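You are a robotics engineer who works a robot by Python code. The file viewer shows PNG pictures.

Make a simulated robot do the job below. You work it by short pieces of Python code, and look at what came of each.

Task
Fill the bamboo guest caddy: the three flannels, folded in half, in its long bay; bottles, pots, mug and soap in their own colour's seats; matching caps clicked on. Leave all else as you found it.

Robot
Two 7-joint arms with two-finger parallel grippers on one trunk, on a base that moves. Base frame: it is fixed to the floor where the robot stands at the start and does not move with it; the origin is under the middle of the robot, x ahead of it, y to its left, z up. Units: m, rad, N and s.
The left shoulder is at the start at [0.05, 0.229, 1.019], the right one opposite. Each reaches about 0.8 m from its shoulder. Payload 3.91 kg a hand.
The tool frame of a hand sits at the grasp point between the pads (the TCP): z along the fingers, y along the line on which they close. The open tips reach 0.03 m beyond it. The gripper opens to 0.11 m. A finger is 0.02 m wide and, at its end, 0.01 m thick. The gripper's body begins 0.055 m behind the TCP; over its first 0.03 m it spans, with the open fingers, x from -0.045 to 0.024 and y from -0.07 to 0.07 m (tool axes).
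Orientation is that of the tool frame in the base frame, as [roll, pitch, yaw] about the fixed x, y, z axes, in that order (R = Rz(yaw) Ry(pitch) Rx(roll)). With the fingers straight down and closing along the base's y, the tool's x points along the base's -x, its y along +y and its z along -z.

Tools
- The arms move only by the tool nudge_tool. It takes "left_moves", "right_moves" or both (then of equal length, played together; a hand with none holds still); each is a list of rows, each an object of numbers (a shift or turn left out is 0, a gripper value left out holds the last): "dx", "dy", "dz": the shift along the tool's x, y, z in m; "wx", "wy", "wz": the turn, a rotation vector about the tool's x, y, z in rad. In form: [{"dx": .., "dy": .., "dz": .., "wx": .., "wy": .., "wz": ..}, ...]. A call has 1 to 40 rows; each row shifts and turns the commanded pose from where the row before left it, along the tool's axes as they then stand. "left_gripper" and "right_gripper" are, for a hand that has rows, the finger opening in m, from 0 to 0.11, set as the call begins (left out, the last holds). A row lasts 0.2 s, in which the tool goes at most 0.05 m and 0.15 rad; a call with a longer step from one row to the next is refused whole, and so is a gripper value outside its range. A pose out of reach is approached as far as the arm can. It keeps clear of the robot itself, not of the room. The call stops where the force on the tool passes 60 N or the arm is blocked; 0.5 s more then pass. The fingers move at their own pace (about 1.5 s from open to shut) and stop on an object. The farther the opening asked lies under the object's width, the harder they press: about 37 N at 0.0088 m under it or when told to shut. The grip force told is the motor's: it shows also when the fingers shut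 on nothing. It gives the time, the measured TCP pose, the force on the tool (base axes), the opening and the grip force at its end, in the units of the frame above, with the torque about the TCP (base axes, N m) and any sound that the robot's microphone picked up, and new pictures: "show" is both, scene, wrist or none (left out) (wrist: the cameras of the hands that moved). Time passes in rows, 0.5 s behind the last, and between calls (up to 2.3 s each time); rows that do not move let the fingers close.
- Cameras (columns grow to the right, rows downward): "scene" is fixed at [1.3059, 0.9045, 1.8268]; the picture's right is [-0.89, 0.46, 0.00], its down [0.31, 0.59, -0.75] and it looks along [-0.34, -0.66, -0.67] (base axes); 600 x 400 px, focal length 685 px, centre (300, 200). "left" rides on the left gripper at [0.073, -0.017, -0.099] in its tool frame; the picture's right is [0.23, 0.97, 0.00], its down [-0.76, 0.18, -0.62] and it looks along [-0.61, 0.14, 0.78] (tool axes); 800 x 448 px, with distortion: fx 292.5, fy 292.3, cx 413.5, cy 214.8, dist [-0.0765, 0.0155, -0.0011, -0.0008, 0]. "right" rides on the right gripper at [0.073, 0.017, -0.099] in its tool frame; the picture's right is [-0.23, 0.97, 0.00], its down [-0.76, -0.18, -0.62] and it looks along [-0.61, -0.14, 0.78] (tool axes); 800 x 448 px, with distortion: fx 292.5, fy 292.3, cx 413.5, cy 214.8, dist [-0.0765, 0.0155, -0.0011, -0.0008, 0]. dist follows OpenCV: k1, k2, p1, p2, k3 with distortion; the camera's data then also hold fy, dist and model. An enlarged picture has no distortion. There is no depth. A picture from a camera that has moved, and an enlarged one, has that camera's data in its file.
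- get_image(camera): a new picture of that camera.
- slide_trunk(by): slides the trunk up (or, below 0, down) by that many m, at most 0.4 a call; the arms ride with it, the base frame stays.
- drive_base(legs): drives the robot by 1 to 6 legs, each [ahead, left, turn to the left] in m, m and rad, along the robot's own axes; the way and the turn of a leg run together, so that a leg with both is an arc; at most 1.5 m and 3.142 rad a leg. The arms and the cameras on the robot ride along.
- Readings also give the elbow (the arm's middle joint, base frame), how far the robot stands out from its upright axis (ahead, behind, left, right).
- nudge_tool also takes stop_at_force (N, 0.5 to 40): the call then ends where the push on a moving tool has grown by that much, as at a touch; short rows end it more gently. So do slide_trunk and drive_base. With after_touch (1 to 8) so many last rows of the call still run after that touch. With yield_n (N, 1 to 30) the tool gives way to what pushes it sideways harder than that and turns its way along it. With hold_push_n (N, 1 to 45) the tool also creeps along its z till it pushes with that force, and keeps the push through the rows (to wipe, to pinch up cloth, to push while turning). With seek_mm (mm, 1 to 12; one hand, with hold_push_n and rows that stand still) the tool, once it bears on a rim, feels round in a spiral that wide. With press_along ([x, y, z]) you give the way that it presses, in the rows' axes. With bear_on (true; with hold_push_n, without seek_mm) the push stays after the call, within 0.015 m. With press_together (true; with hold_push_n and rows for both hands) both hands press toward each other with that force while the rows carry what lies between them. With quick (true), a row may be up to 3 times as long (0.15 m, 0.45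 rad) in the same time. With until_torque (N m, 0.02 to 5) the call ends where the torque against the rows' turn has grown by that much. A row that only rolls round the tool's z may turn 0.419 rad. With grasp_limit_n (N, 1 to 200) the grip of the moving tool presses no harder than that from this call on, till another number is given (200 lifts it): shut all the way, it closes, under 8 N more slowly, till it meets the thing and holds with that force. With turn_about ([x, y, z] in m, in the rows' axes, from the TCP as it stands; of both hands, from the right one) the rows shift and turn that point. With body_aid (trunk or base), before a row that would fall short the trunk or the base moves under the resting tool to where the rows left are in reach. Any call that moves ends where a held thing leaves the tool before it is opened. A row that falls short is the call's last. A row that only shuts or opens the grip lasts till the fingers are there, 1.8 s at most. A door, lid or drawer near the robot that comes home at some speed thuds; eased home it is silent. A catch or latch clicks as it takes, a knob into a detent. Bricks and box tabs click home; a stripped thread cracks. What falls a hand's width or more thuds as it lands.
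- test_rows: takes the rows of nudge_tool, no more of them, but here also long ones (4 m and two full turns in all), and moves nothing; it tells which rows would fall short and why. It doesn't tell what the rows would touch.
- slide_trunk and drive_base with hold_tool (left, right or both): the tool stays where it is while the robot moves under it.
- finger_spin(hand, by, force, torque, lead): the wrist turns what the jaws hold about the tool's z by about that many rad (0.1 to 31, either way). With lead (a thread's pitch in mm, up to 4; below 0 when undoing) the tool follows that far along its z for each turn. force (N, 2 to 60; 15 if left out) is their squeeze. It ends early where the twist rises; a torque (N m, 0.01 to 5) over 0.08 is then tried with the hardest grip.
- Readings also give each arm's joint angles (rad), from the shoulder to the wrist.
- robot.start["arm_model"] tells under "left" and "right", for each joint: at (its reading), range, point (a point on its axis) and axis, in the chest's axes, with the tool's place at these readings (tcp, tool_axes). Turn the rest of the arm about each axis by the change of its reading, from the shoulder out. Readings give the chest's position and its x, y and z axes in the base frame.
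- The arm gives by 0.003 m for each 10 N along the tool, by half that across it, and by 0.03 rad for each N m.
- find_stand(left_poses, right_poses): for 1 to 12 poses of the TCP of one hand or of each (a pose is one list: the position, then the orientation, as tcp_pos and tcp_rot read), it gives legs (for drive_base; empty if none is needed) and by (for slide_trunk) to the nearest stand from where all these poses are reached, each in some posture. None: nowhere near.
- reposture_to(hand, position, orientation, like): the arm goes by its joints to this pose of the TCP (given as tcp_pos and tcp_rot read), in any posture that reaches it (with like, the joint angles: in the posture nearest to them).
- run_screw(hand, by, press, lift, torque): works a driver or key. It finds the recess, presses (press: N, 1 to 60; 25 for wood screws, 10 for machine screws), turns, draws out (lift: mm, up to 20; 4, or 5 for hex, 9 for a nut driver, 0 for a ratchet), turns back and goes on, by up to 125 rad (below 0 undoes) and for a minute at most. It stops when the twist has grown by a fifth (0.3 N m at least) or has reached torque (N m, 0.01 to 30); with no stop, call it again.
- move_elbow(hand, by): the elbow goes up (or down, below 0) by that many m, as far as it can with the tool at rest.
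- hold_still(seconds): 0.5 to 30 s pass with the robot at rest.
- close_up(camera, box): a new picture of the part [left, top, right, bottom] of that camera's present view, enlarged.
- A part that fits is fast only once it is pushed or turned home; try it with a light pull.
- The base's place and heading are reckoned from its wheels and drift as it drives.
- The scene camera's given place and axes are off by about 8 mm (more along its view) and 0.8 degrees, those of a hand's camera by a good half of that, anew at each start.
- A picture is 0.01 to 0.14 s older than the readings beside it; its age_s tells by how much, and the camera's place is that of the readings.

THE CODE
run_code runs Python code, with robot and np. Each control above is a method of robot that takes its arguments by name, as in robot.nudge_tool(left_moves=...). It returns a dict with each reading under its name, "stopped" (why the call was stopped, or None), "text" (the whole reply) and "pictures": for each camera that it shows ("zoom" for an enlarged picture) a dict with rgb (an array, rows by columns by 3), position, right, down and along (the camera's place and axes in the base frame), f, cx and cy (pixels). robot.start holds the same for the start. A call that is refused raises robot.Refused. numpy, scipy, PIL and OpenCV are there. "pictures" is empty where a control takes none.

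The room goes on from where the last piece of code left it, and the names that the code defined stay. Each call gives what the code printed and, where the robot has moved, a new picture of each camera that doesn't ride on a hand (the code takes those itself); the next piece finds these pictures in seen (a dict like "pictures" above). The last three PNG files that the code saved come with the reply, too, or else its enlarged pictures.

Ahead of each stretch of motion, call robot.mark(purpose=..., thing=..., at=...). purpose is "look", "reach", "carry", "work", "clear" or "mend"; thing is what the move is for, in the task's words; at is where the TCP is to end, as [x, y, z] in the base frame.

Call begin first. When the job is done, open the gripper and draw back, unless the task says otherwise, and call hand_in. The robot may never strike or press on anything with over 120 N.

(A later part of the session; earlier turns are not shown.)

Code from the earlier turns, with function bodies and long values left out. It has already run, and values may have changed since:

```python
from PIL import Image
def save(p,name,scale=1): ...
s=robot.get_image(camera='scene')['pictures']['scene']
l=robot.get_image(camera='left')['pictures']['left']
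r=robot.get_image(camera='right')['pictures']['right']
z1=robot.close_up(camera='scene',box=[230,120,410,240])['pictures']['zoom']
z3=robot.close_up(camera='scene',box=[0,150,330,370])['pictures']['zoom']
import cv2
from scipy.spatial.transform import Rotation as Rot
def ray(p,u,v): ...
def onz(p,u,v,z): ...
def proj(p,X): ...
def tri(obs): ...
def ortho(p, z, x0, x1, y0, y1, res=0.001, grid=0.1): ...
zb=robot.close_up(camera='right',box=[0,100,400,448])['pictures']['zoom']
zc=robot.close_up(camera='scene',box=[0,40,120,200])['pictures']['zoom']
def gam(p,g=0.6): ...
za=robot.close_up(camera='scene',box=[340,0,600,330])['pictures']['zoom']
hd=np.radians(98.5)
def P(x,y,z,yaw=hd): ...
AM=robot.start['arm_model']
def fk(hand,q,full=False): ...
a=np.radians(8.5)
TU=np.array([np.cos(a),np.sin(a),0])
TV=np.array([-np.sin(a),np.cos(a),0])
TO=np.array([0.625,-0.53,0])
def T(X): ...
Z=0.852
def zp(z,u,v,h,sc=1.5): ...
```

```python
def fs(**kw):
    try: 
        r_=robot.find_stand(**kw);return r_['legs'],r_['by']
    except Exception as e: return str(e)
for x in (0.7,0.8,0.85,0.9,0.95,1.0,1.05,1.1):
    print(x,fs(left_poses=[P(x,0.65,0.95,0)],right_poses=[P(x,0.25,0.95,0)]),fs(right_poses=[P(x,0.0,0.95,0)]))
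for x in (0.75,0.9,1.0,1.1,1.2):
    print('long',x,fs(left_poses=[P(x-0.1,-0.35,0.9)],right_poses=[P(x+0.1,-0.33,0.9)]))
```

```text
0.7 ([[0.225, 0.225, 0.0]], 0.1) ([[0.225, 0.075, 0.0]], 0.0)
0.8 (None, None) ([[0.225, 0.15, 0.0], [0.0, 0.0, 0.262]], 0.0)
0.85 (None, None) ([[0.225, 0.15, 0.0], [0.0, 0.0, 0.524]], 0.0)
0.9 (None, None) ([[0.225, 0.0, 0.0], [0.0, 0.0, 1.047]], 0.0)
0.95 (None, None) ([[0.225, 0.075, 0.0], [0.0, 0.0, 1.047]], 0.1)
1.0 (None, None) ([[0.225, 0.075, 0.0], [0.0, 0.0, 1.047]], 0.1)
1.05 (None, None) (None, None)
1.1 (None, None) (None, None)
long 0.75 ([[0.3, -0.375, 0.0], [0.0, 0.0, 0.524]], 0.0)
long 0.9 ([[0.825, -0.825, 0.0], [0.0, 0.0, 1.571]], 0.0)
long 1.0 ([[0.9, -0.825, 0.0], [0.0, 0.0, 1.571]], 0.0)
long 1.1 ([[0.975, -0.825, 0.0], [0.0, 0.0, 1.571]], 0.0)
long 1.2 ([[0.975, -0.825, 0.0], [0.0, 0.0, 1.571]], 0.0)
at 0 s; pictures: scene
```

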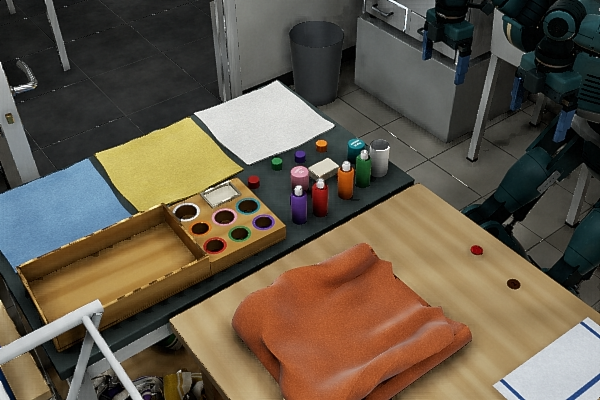

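```python
robot.mark(purpose='reach',thing='flannels',at=[0.59,-1.06,1.03])
res=robot.drive_base(legs=[[0.2,-0.92,0]])
print(res['text'])
s2=res['pictures']['scene']
l2=robot.get_image(camera='left')['pictures']['left'];r2=robot.get_image(camera='right')['pictures']['right']
save(gam(l2),'l.png',1.5);save(gam(r2),'r.png',1.5)
za=robot.close_up(camera='scene',box=[230,0,500,180])['pictures']['zoom'];save(gam(za),'z1.png',2)
```

```text
clock: 8.4
left_tcp_pos: [0.5924, -0.7584, 1.0698]
left_tcp_rot: [-3.138, 0.007, -3.131]
left_contact_force: [-0.1, 0.4, -0.1]
left_moment: [-0.05, 0.0, 0.0]
left_width: 0.1099
left_gripper_force: 0.1
left_joint angles: [2.37, 0.644, -1.808, 1.744, -0.913, 1.717, -2.063]
left_elbow: [0.4351, -0.507, 1.2021]
right_tcp_pos: [0.5961, -1.0487, 1.027]
right_tcp_rot: [-3.141, 0.002, -3.129]
right_contact_force: [-0.1, 0.0, 0.1]
right_moment: [0.0, -0.02, 0.0]
right_width: 0.1099
right_gripper_force: 0.0
right_joint angles: [2.224, 0.672, -1.733, 1.827, -1.018, 1.686, -2.002]
right_elbow: [0.4601, -1.3131, 1.1712]
trunk travel left (down, up): [-0.239, 0.264]
robot x, y, heading: [0.2066, -0.9089, 0.009]
stands out: [0.44, 0.3, 0.47, 0.47]
chest position: [0.2033, -0.9079, 1.0191]
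chest axes: [[1.0, 0.0055, 0.0001], [-0.0055, 1.0, -0.0003], [-0.0001, 0.0003, 1.0]]
at 8 s; pictures: scene, l.png, r.png, z1.png
```

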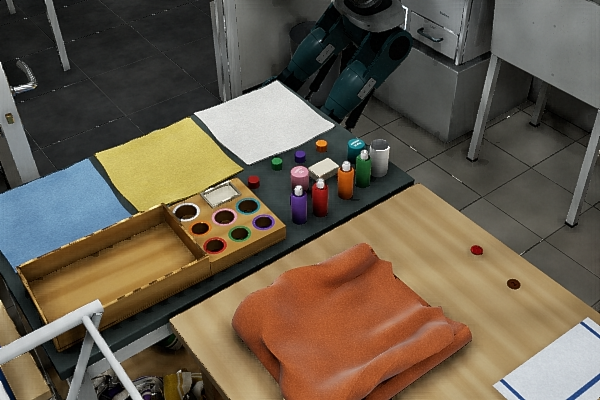

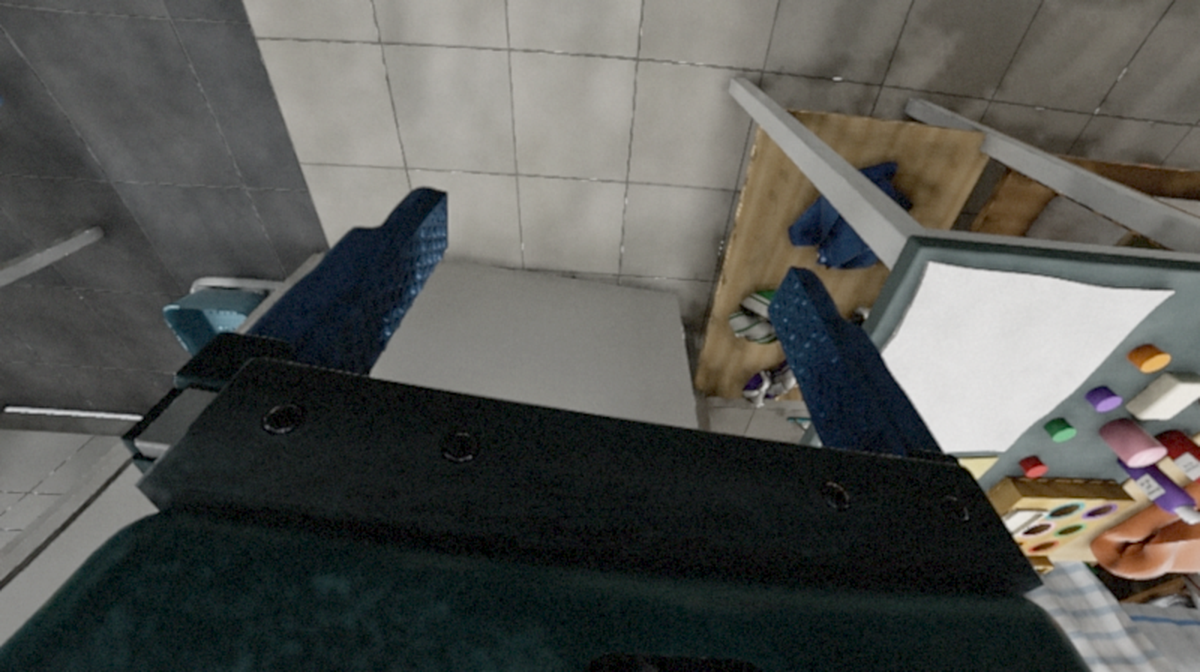

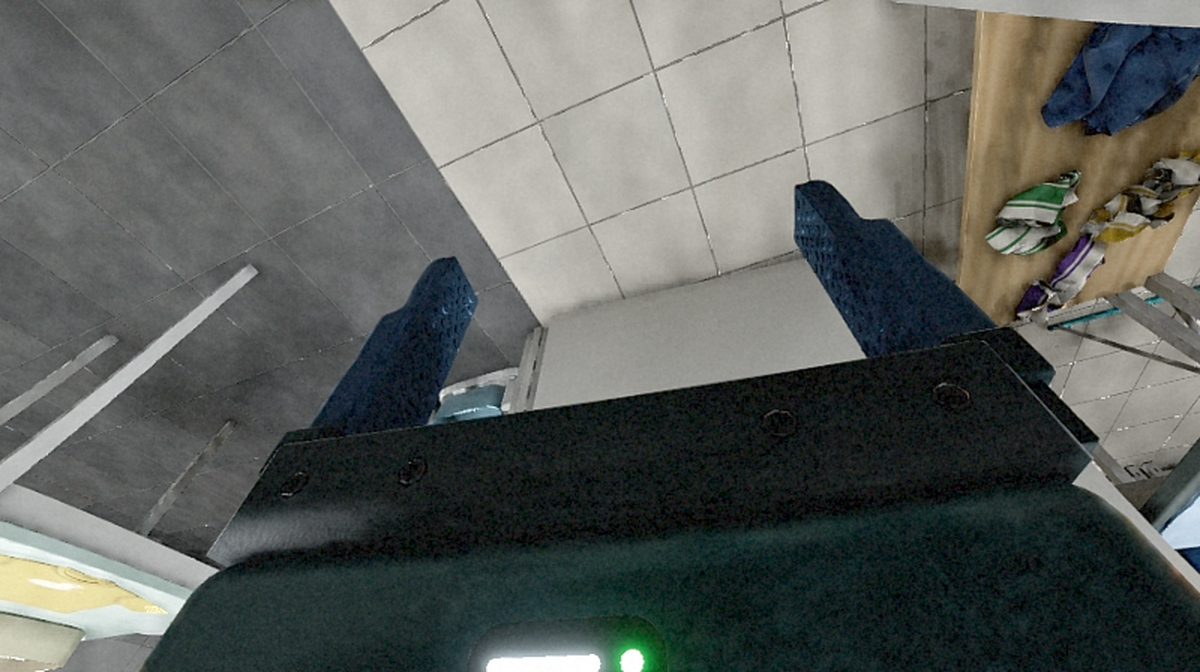

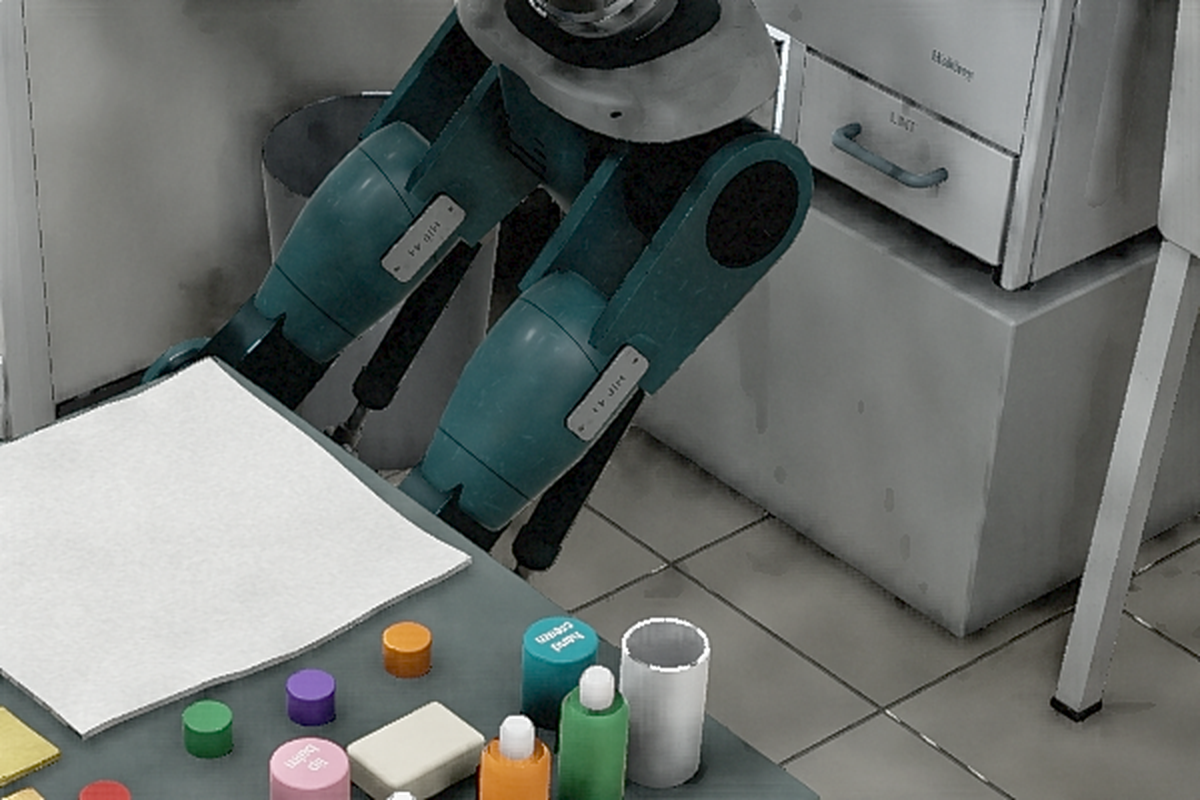

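```python
Image.fromarray(ortho(gam(r2),0.0,0.2,1.8,-1.8,0.2,0.002,0.2)).save('o2.png')
Image.fromarray(ortho(gam(l2),0.0,0.2,1.8,-1.8,0.2,0.002,0.2)).save('o3.png')
print('door foot free edge',onz(l2,678/1.5,293/1.5,0.01),T(onz(l2,678/1.5,293/1.5,0.01)))
print('door foot',T(onz(l2,445/1.5,262/1.5,0.01)),T(onz(r2,548/1.5,325/1.5,0.01)),T(onz(r2,800/1.5,255/1.5,0.01)))
print('table corner',T(onz(l2,915/1.5,236/1.5,0.852)),'leg',T(onz(l2,738/1.5,80/1.5,0.0)))
print('flannel',T(onz(l2,930/1.5,262/1.5,0.854)),T(onz(l2,1174/1.5,290/1.5,0.854)))
print(tri([(s,277,80),(l2,930/1.5,262/1.5)]),tri([(s,334,125.5),(l2,1174/1.5,290/1.5)]))
# door edge plane through scene camera
for y in (-0.45,-0.5,-0.55,-0.6,-0.65):
    o,d=ray(s,35,84);X=o+d*(y-o[1])/d[1];o,d=ray(s,9,118);X2=o+d*(y-o[1])/d[1];print(y,'handle bend',T(X),'latch',T(X2))
```

```text
door foot free edge [ 1.2672 -0.4065  0.01  ] [0.6534 0.0273 0.01  ]
door foot [ 0.6022 -0.708   0.01  ] [ 0.5832 -1.0244  0.01  ] [ 0.6133 -0.2149  0.01  ]
table corner [-0.0002  0.0278  0.852 ] leg [0.0258 0.0695 0.    ]
flannel [0.021  0.0523 0.854 ] [0.025  0.3131 0.854 ]
(array([ 0.6418, -0.4923,  0.8673]), [0.0098, 0.0098]) (array([ 0.6079, -0.2497,  0.868 ]), [0.0099, 0.0099])
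-0.45 handle bend [ 0.6144 -0.0109  1.0489] latch [ 0.6841 -0.0214  0.9848]
-0.5 handle bend [ 0.6044 -0.06    1.0202] latch [ 0.6767 -0.0708  0.9537]
-0.55 handle bend [ 0.5944 -0.1091  0.9914] latch [ 0.6692 -0.1202  0.9226]
-0.6 handle bend [ 0.5844 -0.1581  0.9627] latch [ 0.6618 -0.1697  0.8916]
-0.65 handle bend [ 0.5744 -0.2072  0.934 ] latch [ 0.6544 -0.2191  0.8605]
at 8 s; pictures: o2.png, o3.png
```

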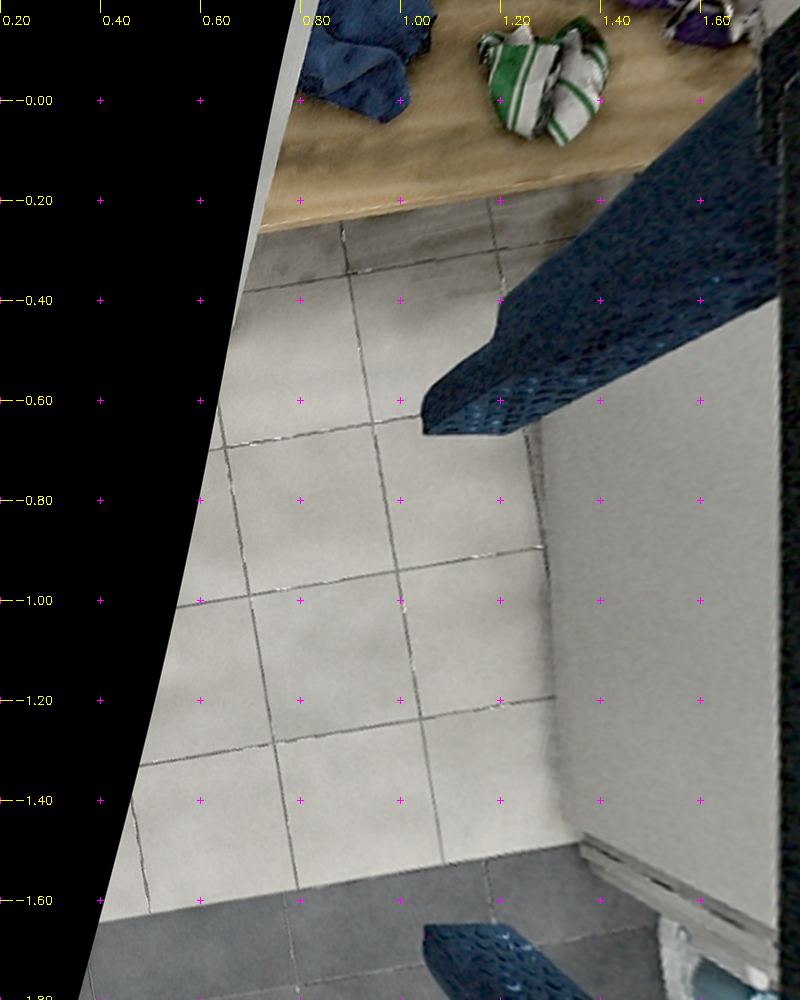

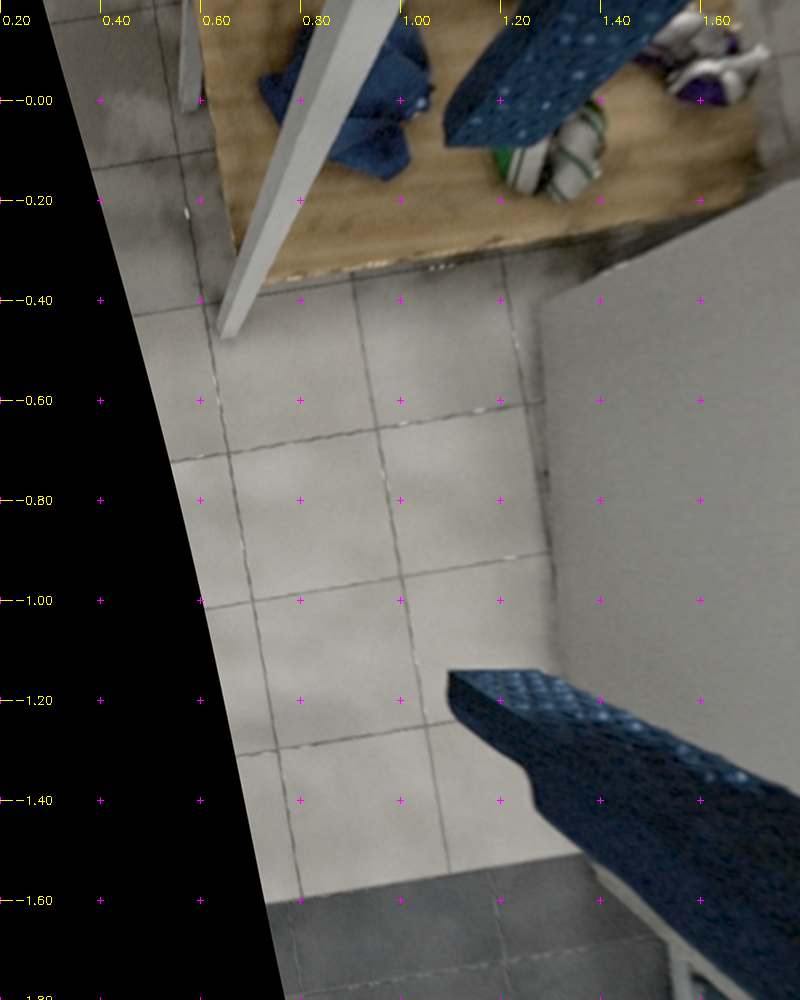

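```python
def setT(ox,oy,deg):
    global TU,TV,TO,TA,RT
    TA=np.radians(deg);TU=np.array([np.cos(TA),np.sin(TA),0]);TV=np.array([-np.sin(TA),np.cos(TA),0]);TO=np.array([ox,oy,0]);RT=np.stack([TU,TV,[0,0,1]],1)
def W(u,v,z): return TO+TU*u+TV*v+np.array([0,0,z])
print(T(onz(l2,915/1.5,236/1.5,0.862)),T(onz(l2,1200/1.5,256/1.5,0.862)),T(onz(l2,865/1.5,325/1.5,0.862)))
def se2(pose,leg):
    x,y,h=pose;a,b,t=leg
    if abs(t)<1e-9: dx,dy=a,b
    else: dx=(a*np.sin(t)-b*(1-np.cos(t)))/t;dy=(a*(1-np.cos(t))+b*np.sin(t))/t
    return np.array([x+dx*np.cos(h)-dy*np.sin(h),y+dx*np.sin(h)+dy*np.cos(h),h+t])
base=np.array(res['robot x, y, heading'])
for u in (0.15,0.3,0.45,0.55,0.66,0.77):
  for v in (0.42,0.46,0.50,0.54,0.58):
    X=W(u,v,0.93);out=fs(right_poses=[P(*X,np.radians(120))])
    if out[0] is None: print(u,v,None);continue
    p=base.copy()
    for lg in out[0]: p=se2(p,lg)
    print(u,v,T([p[0],p[1],0])[:2],round(np.degrees(p[2]-TA)),out[1])
print(robot.test_rows(right_moves=[{'dz':0.1}]))
```

```text
[-0.0047  0.0197  0.862 ] [-0.0141  0.2891  0.862 ] [0.0873 0.0185 0.862 ]
Traceback (most recent call last):
  File "code11", line 19, in <module>
    print(u,v,T([p[0],p[1],0])[:2],round(np.degrees(p[2]-TA)),out[1])
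                                                         ^^
NameError: name 'TA' is not defined
at 8 s; pictures: scene
```

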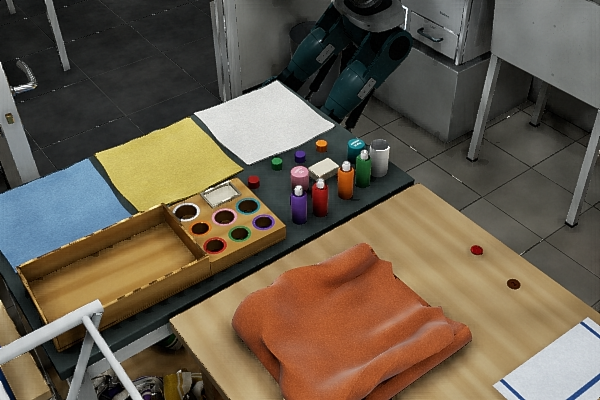

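```python
c=onz(l2,915/1.5,236/1.5,0.862);print(c)
setT(c[0],c[1],8.7)
for u in (0.15,0.3,0.45,0.55,0.66,0.77):
  for v in (0.40,0.44,0.48,0.52,0.56):
    X=W(u,v,0.93);out=fs(right_poses=[P(*X,np.radians(120))])
    if out[0] is None: print(u,v,None);continue
    p=base.copy()
    for lg in out[0]: p=se2(p,lg)
    print(u,v,T([p[0],p[1],0])[:2],round(np.degrees(p[2]-TA)),out[1])
print(robot.test_rows(right_moves=[{'dz':0.1}]))
```

```text
[ 0.6175 -0.5112  0.862 ]
0.15 0.4 [-0.296   0.3265] 7 0.0
0.15 0.44 [-0.296   0.3265] 22 0.0
0.15 0.48 [-0.296   0.3265] 22 0.0
0.15 0.52 [-0.3275  0.6341] -8 0.0
0.15 0.56 [-0.3382  0.5598] 7 0.0
0.3 0.4 [-0.3067  0.2522] 52 0.0
0.3 0.44 [-0.296   0.3265] 52 0.0
0.3 0.48 [-0.296   0.3265] 52 0.0
0.3 0.52 [-0.296   0.3265] 52 0.1
0.3 0.56 [-0.3067  0.2522] 82 0.0
0.45 0.4 [-0.296   0.3265] 82 0.1
0.45 0.44 [-0.296   0.3265] 82 0.1
0.45 0.48 [-0.296   0.3265] 82 0.1
0.45 0.52 [-0.296   0.3265] 82 0.1
0.45 0.56 [-0.296   0.3265] 82 0.1
0.55 0.4 None
0.55 0.44 None
0.55 0.48 None
0.55 0.52 None
0.55 0.56 None
0.66 0.4 None
0.66 0.44 None
0.66 0.48 None
0.66 0.52 None
0.66 0.56 None
0.77 0.4 None
0.77 0.44 None
0.77 0.48 None
0.77 0.52 None
0.77 0.56 None
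{'stopped': None, 'text': 'every row is in reach', 'every row is in reach': '', 'pictures': {}}
at 8 s; pictures: scene
```

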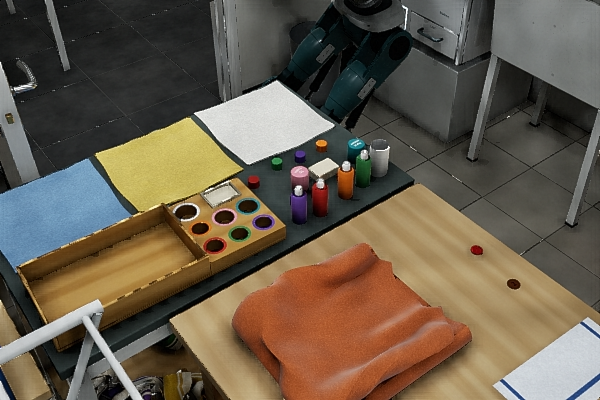

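```python
for u in (0.3,0.45,0.55,0.66,0.77,0.85):
  for v in (0.2,0.3,0.36,0.40,0.44,0.48,0.52):
    X=W(u,v,0.93);out=fs(left_poses=[P(*X,np.radians(60))])
    if out[0] is None: print(u,v,None);continue
    p=base.copy()
    for lg in out[0]: p=se2(p,lg)
    print(u,v,T([p[0],p[1],0])[:2],round(np.degrees(p[2]-TA)),out[1])
```

```text
0.3 0.2 [-0.1587 -0.2995] -8 0.0
0.3 0.3 [-0.2751 -0.0554] -23 0.0
0.3 0.36 [-0.2751 -0.0554] -23 0.1
0.3 0.4 [-0.328   0.1037] -38 0.0
0.3 0.44 [-0.3173  0.178 ] -23 0.1
0.3 0.48 [-0.3067  0.2522] -23 0.0
0.3 0.52 [-0.3067  0.2522] -23 0.0
0.45 0.2 [-0.0102 -0.3208] -8 0.1
0.45 0.3 [ 0.1383 -0.3422] -8 0.0
0.45 0.36 [ 0.2974 -0.2893] -8 0.0
0.45 0.4 [ 0.2974 -0.2893] -8 0.0
0.45 0.44 [ 0.2974 -0.2893] -8 0.1
0.45 0.48 [ 0.2974 -0.2893] -8 0.1
0.45 0.52 [-0.296   0.3265] -68 0.1
0.55 0.2 [ 0.1383 -0.3422] -8 0.0
0.55 0.3 [ 0.2974 -0.2893] -8 0.0
0.55 0.36 [ 0.2974 -0.2893] -8 0.0
0.55 0.4 [ 0.2974 -0.2893] -8 0.1
0.55 0.44 [ 0.2974 -0.2893] -8 0.1
0.55 0.48 [ 0.2974 -0.2893] -8 0.1
0.55 0.52 None
0.66 0.2 [ 0.2867 -0.3635] -8 0.0
0.66 0.3 [ 0.2974 -0.2893] -8 0.0
0.66 0.36 [ 0.2974 -0.2893] -8 0.1
0.66 0.4 [ 0.2974 -0.2893] -8 0.1
0.66 0.44 None
0.66 0.48 None
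0.66 0.52 None
0.77 0.2 [ 0.2974 -0.2893] -8 0.0
0.77 0.3 [ 0.2974 -0.2893] -23 0.1
0.77 0.36 [ 0.2974 -0.2893] -23 0.1
0.77 0.4 None
0.77 0.44 None
0.77 0.48 None
0.77 0.52 None
0.85 0.2 [ 0.2974 -0.2893] -23 0.1
0.85 0.3 [ 0.2974 -0.2893] -23 0.1
0.85 0.36 None
0.85 0.4 None
0.85 0.44 None
0.85 0.48 None
0.85 0.52 None
at 8 s; pictures: scene
```

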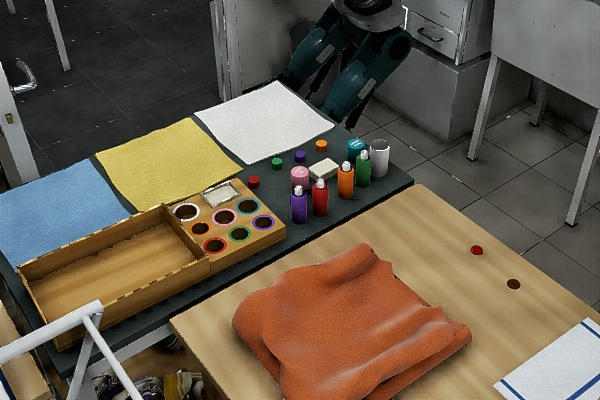

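```python
from scipy.optimize import least_squares
def Rz(a): return Rot.from_euler('z',a).as_matrix()
def Rtool(xdeg,tilt=0,tdeg=0):
    # table frame: fingers down, tool x (camera side) at azimuth xdeg; then fingers tilted by tilt toward azimuth tdeg
    x=np.array([np.cos(np.radians(xdeg)),np.sin(np.radians(xdeg)),0]);z=np.array([0,0,-1.]);R=np.stack([x,np.cross(z,x),z],1)
    d=np.array([np.cos(np.radians(tdeg)),np.sin(np.radians(tdeg)),0]);ax=np.cross(z,d)
    return Rot.from_rotvec(ax*np.radians(tilt)).as_matrix()@R
def ik(hand,p,R,stand,sw,q0=None):
    # stand=(u,v,heading deg,chest z) table frame; sw: elbow angle above horizontal-out, deg
    Rb=Rz(np.radians(stand[2]));c=np.array([stand[0],stand[1],stand[3]])
    pc=Rb.T@(np.array(p)-c);Rc=Rb.T@R
    sg=1 if hand=='left' else -1
    S=np.array([0.05,0.229*sg,0]);Wp=pc-Rc[:,2]*0.19;n=(Wp-S)/np.linalg.norm(Wp-S)
    out=np.cross([0,0,1],n)*sg;out/=np.linalg.norm(out);up=np.cross(n,out)*sg
    e2=-out*np.sin(np.radians(sw))+up*np.cos(np.radians(sw));e1=out*np.cos(np.radians(sw))+up*np.sin(np.radians(sw))
    rg=np.array(AM[hand]['range'])
    def f(q):
        P_,Rt,pts=fk(hand,q,True);e=pts[3]-S
        return np.r_[P_-pc,0.2*Rot.from_matrix(Rc.T@Rt).as_rotvec(),0.02*np.arctan2(e@e2,e@e1)]
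    q0=np.array(AM[hand]['at']) if q0 is None else q0
    best=None
    for d7 in (0,2,4):
        qq=q0.copy();qq[6]=np.clip(qq[6]+d7,-2.9,2.9)
        r_=least_squares(f,np.clip(qq,rg[:,0]+1e-3,rg[:,1]-1e-3),bounds=(rg[:,0],rg[:,1]),max_nfev=60)
        if best is None or r_.cost<best.cost-1e-9: best=r_
        if best.cost<1e-9: break
    pts=fk(hand,best.x,True)[2]
    return best.x,np.linalg.norm(best.fun[:3]),np.degrees(np.linalg.norm(best.fun[3:6])/0.2),Rb@pts[3]+c
S1=(0.03,-0.29,65,1.14)
for hand,p in [('left',(0.05,0.15,0.895)),('left',(0.32,0.15,0.895)),('right',(0.24,0.15,0.895)),('right',(0.51,0.15,0.895))]:
    for xd in (0,180):
        for sw in (15,-30):
            q,e,er,el=ik(hand,p,Rtool(xd),S1,sw);print(hand,p,xd,sw,q.round(2),round(e,3),round(er,1),el.round(2))
```

```text
left (0.05, 0.15, 0.895) 0 15 [ 1.75  0.76 -1.97  1.99 -1.56  1.27  0.07] 0.0 0.0 [-0.24  0.15  1.17]
left (0.05, 0.15, 0.895) 0 -30 [ 0.89  0.67 -0.93  1.99 -2.    1.92 -0.06] 0.0 0.0 [-0.23  0.11  0.99]
left (0.05, 0.15, 0.895) 180 15 [ 1.78  0.74 -2.    2.01 -1.58  1.25 -3.  ] 0.004 2.2 [-0.23  0.15  1.18]
left (0.05, 0.15, 0.895) 180 -30 [ 1.46  0.79 -1.63  2.02 -1.73  1.49 -3.  ] 0.006 2.9 [-0.25  0.15  1.11]
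left (0.32, 0.15, 0.895) 0 15 [ 1.6  -0.14 -1.85  0.92 -1.38  1.37 -0.1 ] 0.0 0.0 [0.03 0.1  1.14]
left (0.32, 0.15, 0.895) 0 -30 [ 1.26 -0.16 -1.18  0.92 -2.09  1.71 -0.15] 0.0 0.0 [0.03 0.09 1.05]
left (0.32, 0.15, 0.895) 180 15 [ 1.64 -0.17 -1.95  0.89 -1.25  1.32  3.  ] 0.002 0.7 [0.03 0.1  1.15]
left (0.32, 0.15, 0.895) 180 -30 [ 1.26 -0.16 -1.18  0.92 -2.09  1.71  2.99] 0.0 0.0 [0.03 0.09 1.05]
right (0.24, 0.15, 0.895) 0 15 [ 1.65  0.18 -1.86  1.39 -1.44  1.32  2.31] 0.0 0.0 [ 0.42 -0.08  1.16]
right (0.24, 0.15, 0.895) 0 -30 [ 1.16  0.15 -1.15  1.39 -2.05  1.81  2.23] 0.0 0.0 [ 0.4  -0.09  1.02]
right (0.24, 0.15, 0.895) 180 15 [ 1.65  0.18 -1.86  1.39 -1.44  1.32 -0.83] 0.0 0.0 [ 0.42 -0.08  1.16]
right (0.24, 0.15, 0.895) 180 -30 [ 1.16  0.15 -1.15  1.39 -2.05  1.81 -0.92] 0.0 0.0 [ 0.4  -0.09  1.02]
right (0.51, 0.15, 0.895) 0 15 [ 1.61  0.51 -1.87  1.   -1.39  1.36  1.6 ] 0.0 0.0 [ 0.5  -0.14  1.15]
right (0.51, 0.15, 0.895) 0 -30 [ 1.2   0.45 -0.98  1.   -2.08  1.73  1.54] 0.0 0.0 [ 0.48 -0.15  1.05]
right (0.51, 0.15, 0.895) 180 15 [ 1.61  0.51 -1.87  1.   -1.39  1.36 -1.54] 0.0 0.0 [ 0.5  -0.14  1.15]
right (0.51, 0.15, 0.895) 180 -30 [ 1.2   0.45 -0.98  1.   -2.08  1.73 -1.6 ] 0.0 0.0 [ 0.48 -0.15  1.05]
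at 8 s; pictures: none, as the robot has not moved
```

```python
def legto(base,u,v,hdeg):
    X=W(u,v,0);t=(np.radians(hdeg)+TA-base[2]+np.pi)%(2*np.pi)-np.pi
    d=Rz(-base[2])@np.array([X[0]-base[0],X[1]-base[1],0])
    if abs(t)<1e-6: return [float(d[0]),float(d[1]),0.]
    A=np.array([[np.sin(t),-(1-np.cos(t))],[1-np.cos(t),np.sin(t)]])/t
    ab=np.linalg.solve(A,d[:2]);return [float(ab[0]),float(ab[1]),float(t)]
ST={}
def upd(res):
    for k,v in res.items():
        if k not in('pictures','text'): ST[k]=v
    return res
def pose(h):
    return T(ST[h+'_tcp_pos']),RT.T@Rot.from_euler('xyz',ST[h+'_tcp_rot']).as_matrix()
def brief(res=None,hands=('left','right')):
    if res is not None:
        print('stopped:',res['stopped'])
        for ln in res['text'].split('\n'):
            if not ln.startswith(('left_','right_','trunk','robot x','stands','chest','clock')): print('  |',ln)
    for h in hands:
        p,R=pose(h)
        print(h,'p',p,'x',R[:,0].round(3),'z',R[:,2].round(3),'w',ST[h+'_width'],'gf',ST[h+'_gripper_force'],'F',(RT.T@np.array(ST[h+'_contact_force'])).round(1),'M',(RT.T@np.array(ST[h+'_moment'])).round(2),'\n    q',ST[h+'_joint angles'],'elbow',T(ST[h+'_elbow']).round(3))
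    b=ST['robot x, y, heading'];print('base',T([b[0],b[1],0])[:2],round(np.degrees(b[2]-TA),1),'chest z',ST['chest position'][2],'out',ST['stands out'],'t',ST['clock'])
upd(res)
lg=legto(base,0.03,-0.295,65);print(lg)
for f in np.linspace(0,1,6):
    p=se2(base,np.array(lg)*f);e=np.array([p[0],p[1],0])+Rz(p[2])@[0.254,-0.47,0];print(T([p[0],p[1],0])[:2],T(e)[:2])
robot.mark(purpose='reach',thing='white flannel',at=list(W(0.06,0.125,1.19)))
upd(robot.slide_trunk(by=0.12))
res=upd(robot.drive_base(legs=[lg]));brief(res)
def cam(h): return robot.get_image(camera=h)['pictures'][h]
l3=cam('left');r3=cam('right');s3=cam('scene')
save(l3,'l.png',1.5);save(r3,'r.png',1.5)
```

```text
[0.4860347658849852, -0.2190444700583724, 1.2773076587198204]
[-0.4663 -0.331 ] [-0.2818 -0.8324]
[-0.37   -0.3761] [-0.0648 -0.8146]
[-0.2655 -0.3955] [ 0.1406 -0.7426]
[-0.1594 -0.3878] [ 0.3212 -0.621 ]
[-0.0587 -0.3536] [ 0.4652 -0.4578]
[ 0.03  -0.295] [ 0.5633 -0.2634]
stopped: None
  | cut short: leg 1
left p [0.0322 0.1219 1.1898] x [-0.388 -0.922 -0.007] z [ 0.006  0.005 -1.   ] w 0.1099 gf 0.1 F [ 0.2  0.2 -0.3] M [-0.02  0.03 -0.01] 
    q [2.37, 0.644, -1.808, 1.744, -0.911, 1.717, -2.065] elbow [-0.261  0.077  1.322]
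right p [0.3008 0.0105 1.1472] x [-0.386 -0.923 -0.002] z [ 0.001  0.002 -1.   ] w 0.1099 gf 0.0 F [-0.1 -0.3  0. ] M [ 0.04 -0.02  0.  ] 
    q [2.224, 0.672, -1.733, 1.827, -1.018, 1.686, -2.002] elbow [ 0.489 -0.219  1.291]
base [ 0.0133 -0.2959] 67.0 chest z 1.1389 out [0.44, 0.3, 0.47, 0.47] t 14.2
at 14 s; pictures: scene, l.png, r.png
```

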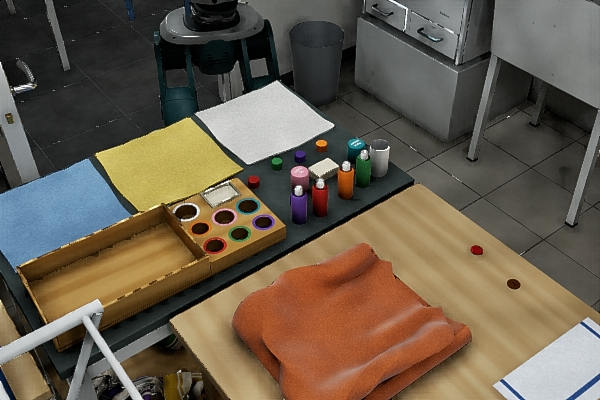

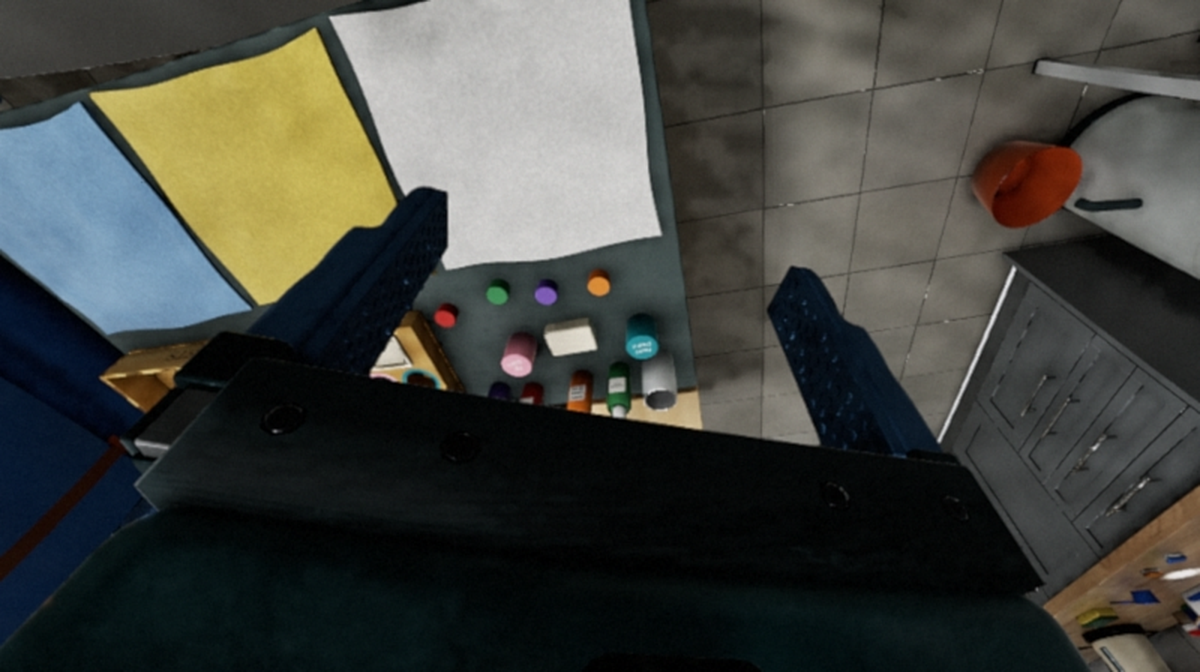

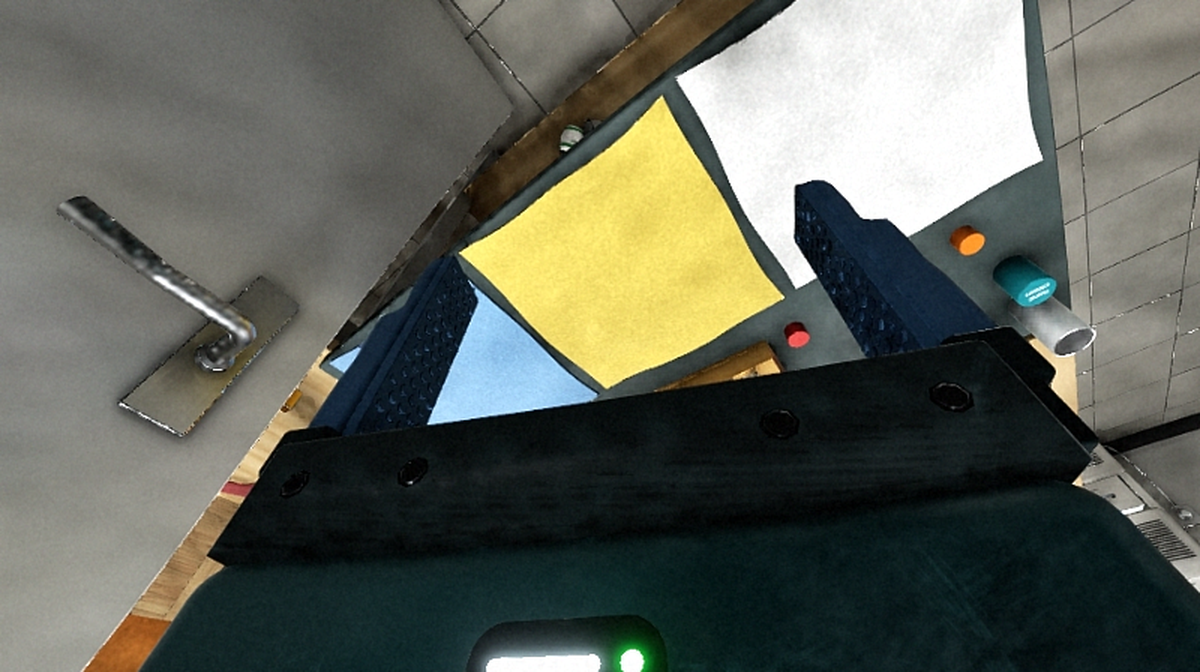

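```python
def toT(p):
    q=dict(p);q['position']=T(p['position'])
    for k in('right','down','along'): q[k]=RT.T@np.array(p[k])
    return q
def crop(p,pts,name,r_=20,sc=6,cols=6):
    tiles=[]
    for n,(u,v) in pts.items():
        M=np.array([[sc,0,r_*sc-sc*u],[0,sc,r_*sc-sc*v]],float)
        t=cv2.warpAffine(p['rgb'],M,(2*r_*sc,2*r_*sc),flags=cv2.INTER_CUBIC)
        cv2.drawMarker(t,(r_*sc,r_*sc),(255,0,0),0,14,1);cv2.putText(t,n,(3,14),0,0.5,(255,0,255),1);tiles.append(t)
    while len(tiles)%cols: tiles.append(np.zeros_like(tiles[0]))
    Image.fromarray(np.vstack([np.hstack(tiles[i:i+cols]) for i in range(0,len(tiles),cols)])).save(name)
k=1/1.5
oL={n:(u*k-0.17,v*k-0.17) for n,(u,v) in dict(W2=(330,16),W3=(447,270),W4=(662,236),Y1=(315,27),Y2=(89,94),Y3=(259,306),B1=(80,101),B4=(252,309),cr=(445,317),cg=(497,294),cp=(546,295),co=(599,285),pink=(516,362),teal=(642,346),mug=(660,398)).items()}
oR={n:(u*k-0.17,v*k-0.17) for n,(u,v) in dict(W2=(675,77),W3=(797,289),W4=(1043,160),Y1=(663,95),Y2=(458,253),Y3=(607,389),Y4=(785,297),B4=(600,395),cr=(798,337),co=(970,242),teal=(1037,291),mug=(1075,341)).items()}
oS={n:(u/2-0.25,v/2-0.25) for n,(u,v) in dict(W1=(554,160),W2=(387,224),W3=(497,327),W4=(669,250),Y1=(381,235),Y2=(190,308),Y4=(487,338),B1=(176,316),cr=(507,358),cg=(553,321),cp=(600,307),co=(643,285),pink=(599,342),teal=(712,287),mug=(760,290)).items()}
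crop(l3,oL,'c1.png',16,6);crop(r3,oR,'c2.png',16,6);crop(s3,oS,'c3.png',16,6)
L3,R3,S3=toT(l3),toT(r3),toT(s3)
for n in oL:
    if n in oR: print(n,'LR',tri([(L3,*oL[n]),(R3,*oR[n])]))
    if n in oS: print(n,'   LS',tri([(L3,*oL[n]),(S3,*oS[n])]))
print('handle bend',tri([(R3,250*k,332*k),(S3,35,84)]),'tip',tri([(R3,66*k,207*k),(S3,19,63)]),'latch',tri([(R3,291*k,400*k),(S3,9,118)]))
```

```text
W2 LR (array([0.2574, 0.0232, 0.8703]), [0.0015, 0.0015])
W2    LS (array([0.2753, 0.0156, 0.8607]), [0.0129, 0.0129])
W3 LR (array([0.2581, 0.27  , 0.8694]), [0.0029, 0.0029])
W3    LS (array([0.2743, 0.2677, 0.866 ]), [0.0139, 0.0139])
W4 LR (array([0.015 , 0.2704, 0.8675]), [0.0023, 0.0023])
W4    LS (array([0.0274, 0.2627, 0.8713]), [0.0134, 0.0134])
Y1 LR (array([0.2718, 0.0278, 0.8742]), [0.0014, 0.0014])
Y1    LS (array([0.2919, 0.0223, 0.8565]), [0.0093, 0.0093])
Y2 LR (array([0.5101, 0.0302, 0.8745]), [0.0027, 0.0027])
Y2    LS (array([0.543 , 0.026 , 0.8585]), [0.0092, 0.0092])
Y3 LR (array([0.5114, 0.2733, 0.8735]), [0.0048, 0.0048])
B1    LS (array([0.5611, 0.0291, 0.8566]), [0.0098, 0.0098])
B4 LR (array([0.5252, 0.2767, 0.8731]), [0.0043, 0.0043])
cr LR (array([0.2821, 0.3264, 0.8786]), [0.0036, 0.0036])
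cr    LS (array([0.2996, 0.3268, 0.8739]), [0.0133, 0.0133])
cg    LS (array([0.2231, 0.3033, 0.8756]), [0.0133, 0.0133])
cp    LS (array([0.1662, 0.3131, 0.877 ]), [0.0128, 0.0128])
co LR (array([0.0918, 0.3151, 0.875 ]), [0.0031, 0.0031])
co    LS (array([0.1026, 0.3086, 0.8786]), [0.0123, 0.0123])
pink    LS (array([0.2218, 0.3876, 0.9021]), [0.0126, 0.0126])
teal LR (array([0.0542, 0.3882, 0.9051]), [0.0026, 0.0026])
teal    LS (array([0.0646, 0.3826, 0.9058]), [0.0114, 0.0114])
mug LR (array([0.0417, 0.4472, 0.9359]), [0.0025, 0.0025])
mug    LS (array([0.0514, 0.4438, 0.9341]), [0.0106, 0.0106])
handle bend (array([ 0.6046, -0.058 ,  1.0189]), [0.0152, 0.0152]) tip (array([ 0.6033, -0.1792,  1.0133]), [0.0121, 0.0121]) latch (array([0.6867, 0.0051, 0.999 ]), [0.0161, 0.0161])
at 14 s; pictures: c1.png, c2.png, c3.png
```

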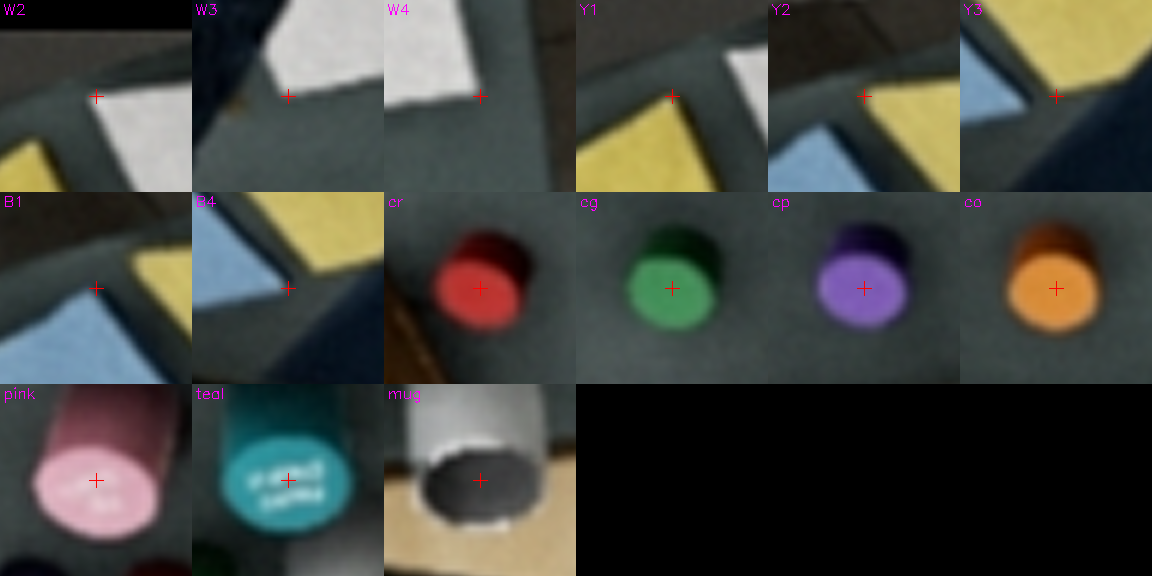

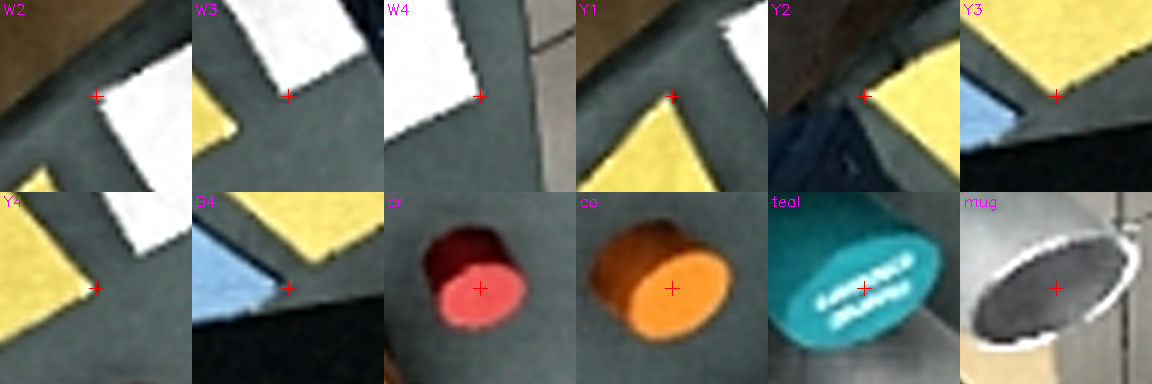

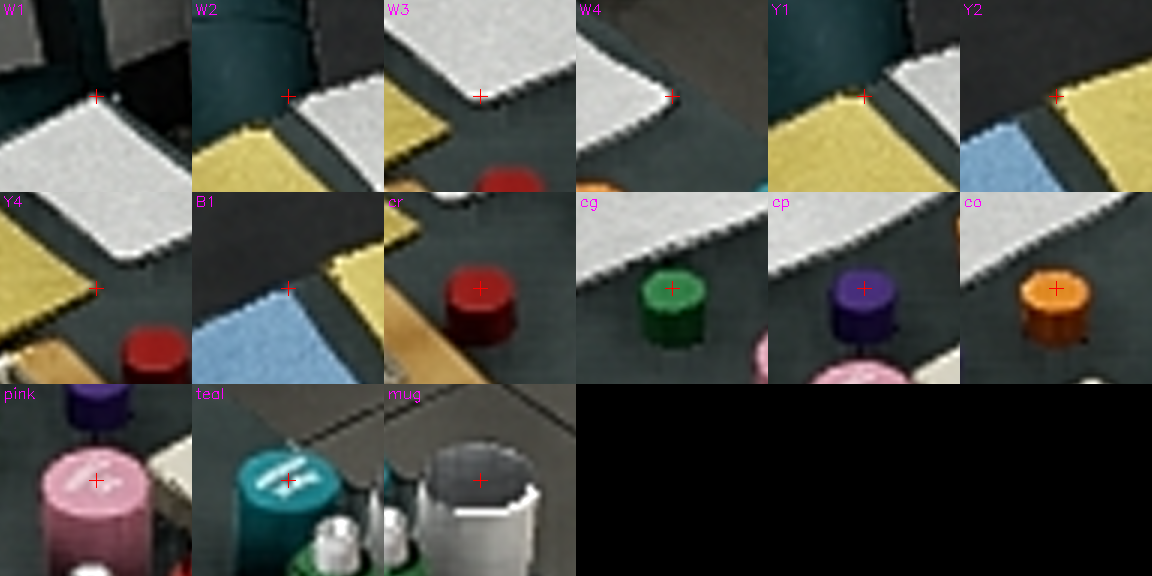

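```python
from scipy.spatial.transform import Slerp
def tip(p,R): return (np.array(p,float)-0.03*R[:,2],R)   # TCP pose for a given finger-tip point
def tippos(h): p,R=pose(h);return p+0.03*R[:,2]
def plan(wps,step=0.035,rstep=0.14,ease=True,hold=0):
    # wps: {hand:[(p,R),...]} table frame; returns {hand:[poses]} sampled together
    full={h:[pose(h)]+[(np.array(p,float),R) for p,R in w] for h,w in wps.items()}
    n=len(next(iter(full.values())))-1
    steps=np.broadcast_to(step,(n,))
    cost=[max(max(np.linalg.norm(f[i+1][0]-f[i][0])/steps[i],Rot.from_matrix(f[i][1].T@f[i+1][1]).magnitude()/rstep) for f in full.values())+1e-6 for i in range(n)]
    cum=np.r_[0,np.cumsum(cost)];tot=cum[-1]
    if ease and tot>2.5:
        N=int(np.ceil(tot+1));w=np.ones(N);w[0]=w[-1]=0.5
    else: N=max(1,int(np.ceil(tot)));w=np.ones(N)
    ts=np.minimum(np.cumsum(w)/w.sum()*tot,tot)
    out={}
    for h,f in full.items():
        sl=Slerp(cum,Rot.from_matrix([x[1] for x in f]));Ps=np.array([x[0] for x in f])
        out[h]=[f[0]]+[(np.array([np.interp(t,cum,Ps[:,j]) for j in range(3)]),sl(t).as_matrix()) for t in ts]
        out[h]+= [out[h][-1]]*hold
    return out
def torows(ps):
    rows=[]
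    for (p0,R0),(p1,R1) in zip(ps[:-1],ps[1:]):
        d=R0.T@(p1-p0);w=Rot.from_matrix(R0.T@R1).as_rotvec()
        rows.append({k:float(round(x,6)) for k,x in zip(('dx','dy','dz','wx','wy','wz'),np.r_[d,w])})
    return rows
def move(left=None,right=None,lg=None,rg=None,step=0.035,rstep=0.14,ease=True,hold=0,test=False,quiet=False,**kw):
    wps={h:w for h,w in(('left',left),('right',right)) if w is not None}
    pl=plan(wps,step,rstep,ease,hold);args={h+'_moves':torows(p) for h,p in pl.items()}
    t=robot.test_rows(**args)['text']
    if test: print(len(next(iter(args.values()))),'rows:',t);return
    if 'every row is in reach' not in t and not kw.pop('force',False): raise RuntimeError(t)
    kw.pop('force',None)
    if lg is not None: args['left_gripper']=lg
    if rg is not None: args['right_gripper']=rg
    res=upd(robot.nudge_tool(**args,**kw))
    if not quiet or res['stopped']: brief(res,tuple(wps))
    return res
def still(hands,n=1,lg=None,rg=None,quiet=False,**kw):
    args={h+'_moves':[{'dz':0.0} for _ in range(n)] for h in hands}
    if lg is not None: args['left_gripper']=lg
    if rg is not None: args['right_gripper']=rg
    res=upd(robot.nudge_tool(**args,**kw))
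    if not quiet: brief(res,hands)
    return res
def mark(purpose,thing,p): robot.mark(purpose=purpose,thing=thing,at=[float(round(x,4)) for x in W(*p)])
RL=Rtool(0,10,0);RR=Rtool(180,10,180)
mark('reach','white flannel',(0.03,0.147,0.895))
move(left=[tip((0.034,0.147,0.935),RL)],right=[tip((0.238,0.147,0.935),RR)],lg=0.04,rg=0.04)
l4=cam('left');r4=cam('right');save(l4,'l.png',1.5);save(r4,'r.png',1.5)
```

```text
stopped: None
  | left joints allow a turn about the tool's z of: [2.967, -3.142]
  | right joints allow a turn about the tool's z of: [4.363, -2.094]
left p [0.0288 0.1481 0.9641] x [0.984 0.004 0.176] z [ 0.176 -0.005 -0.984] w 0.0402 gf 0.1 F [0.  0.1 0. ] M [-0.03 -0.02 -0.01] 
    q [2.121, 0.782, -2.19, 2.047, -1.293, 1.044, -0.077] elbow [-0.286  0.11   1.25 ]
right p [0.2433 0.1474 0.9639] x [-0.985  0.003  0.175] z [-0.175 -0.003 -0.985] w 0.0405 gf 0.1 F [-0.4 -0.  -0.2] M [ 0.01 -0.03 -0.01] 
    q [1.878, 0.305, -1.988, 1.431, -1.07, 1.213, -1.0] elbow [ 0.429 -0.101  1.222]
base [ 0.0136 -0.2958] 67.0 chest z 1.1384 out [0.56, 0.3, 0.51, 0.38] t 18.0
at 18 s; pictures: scene, l.png, r.png
```

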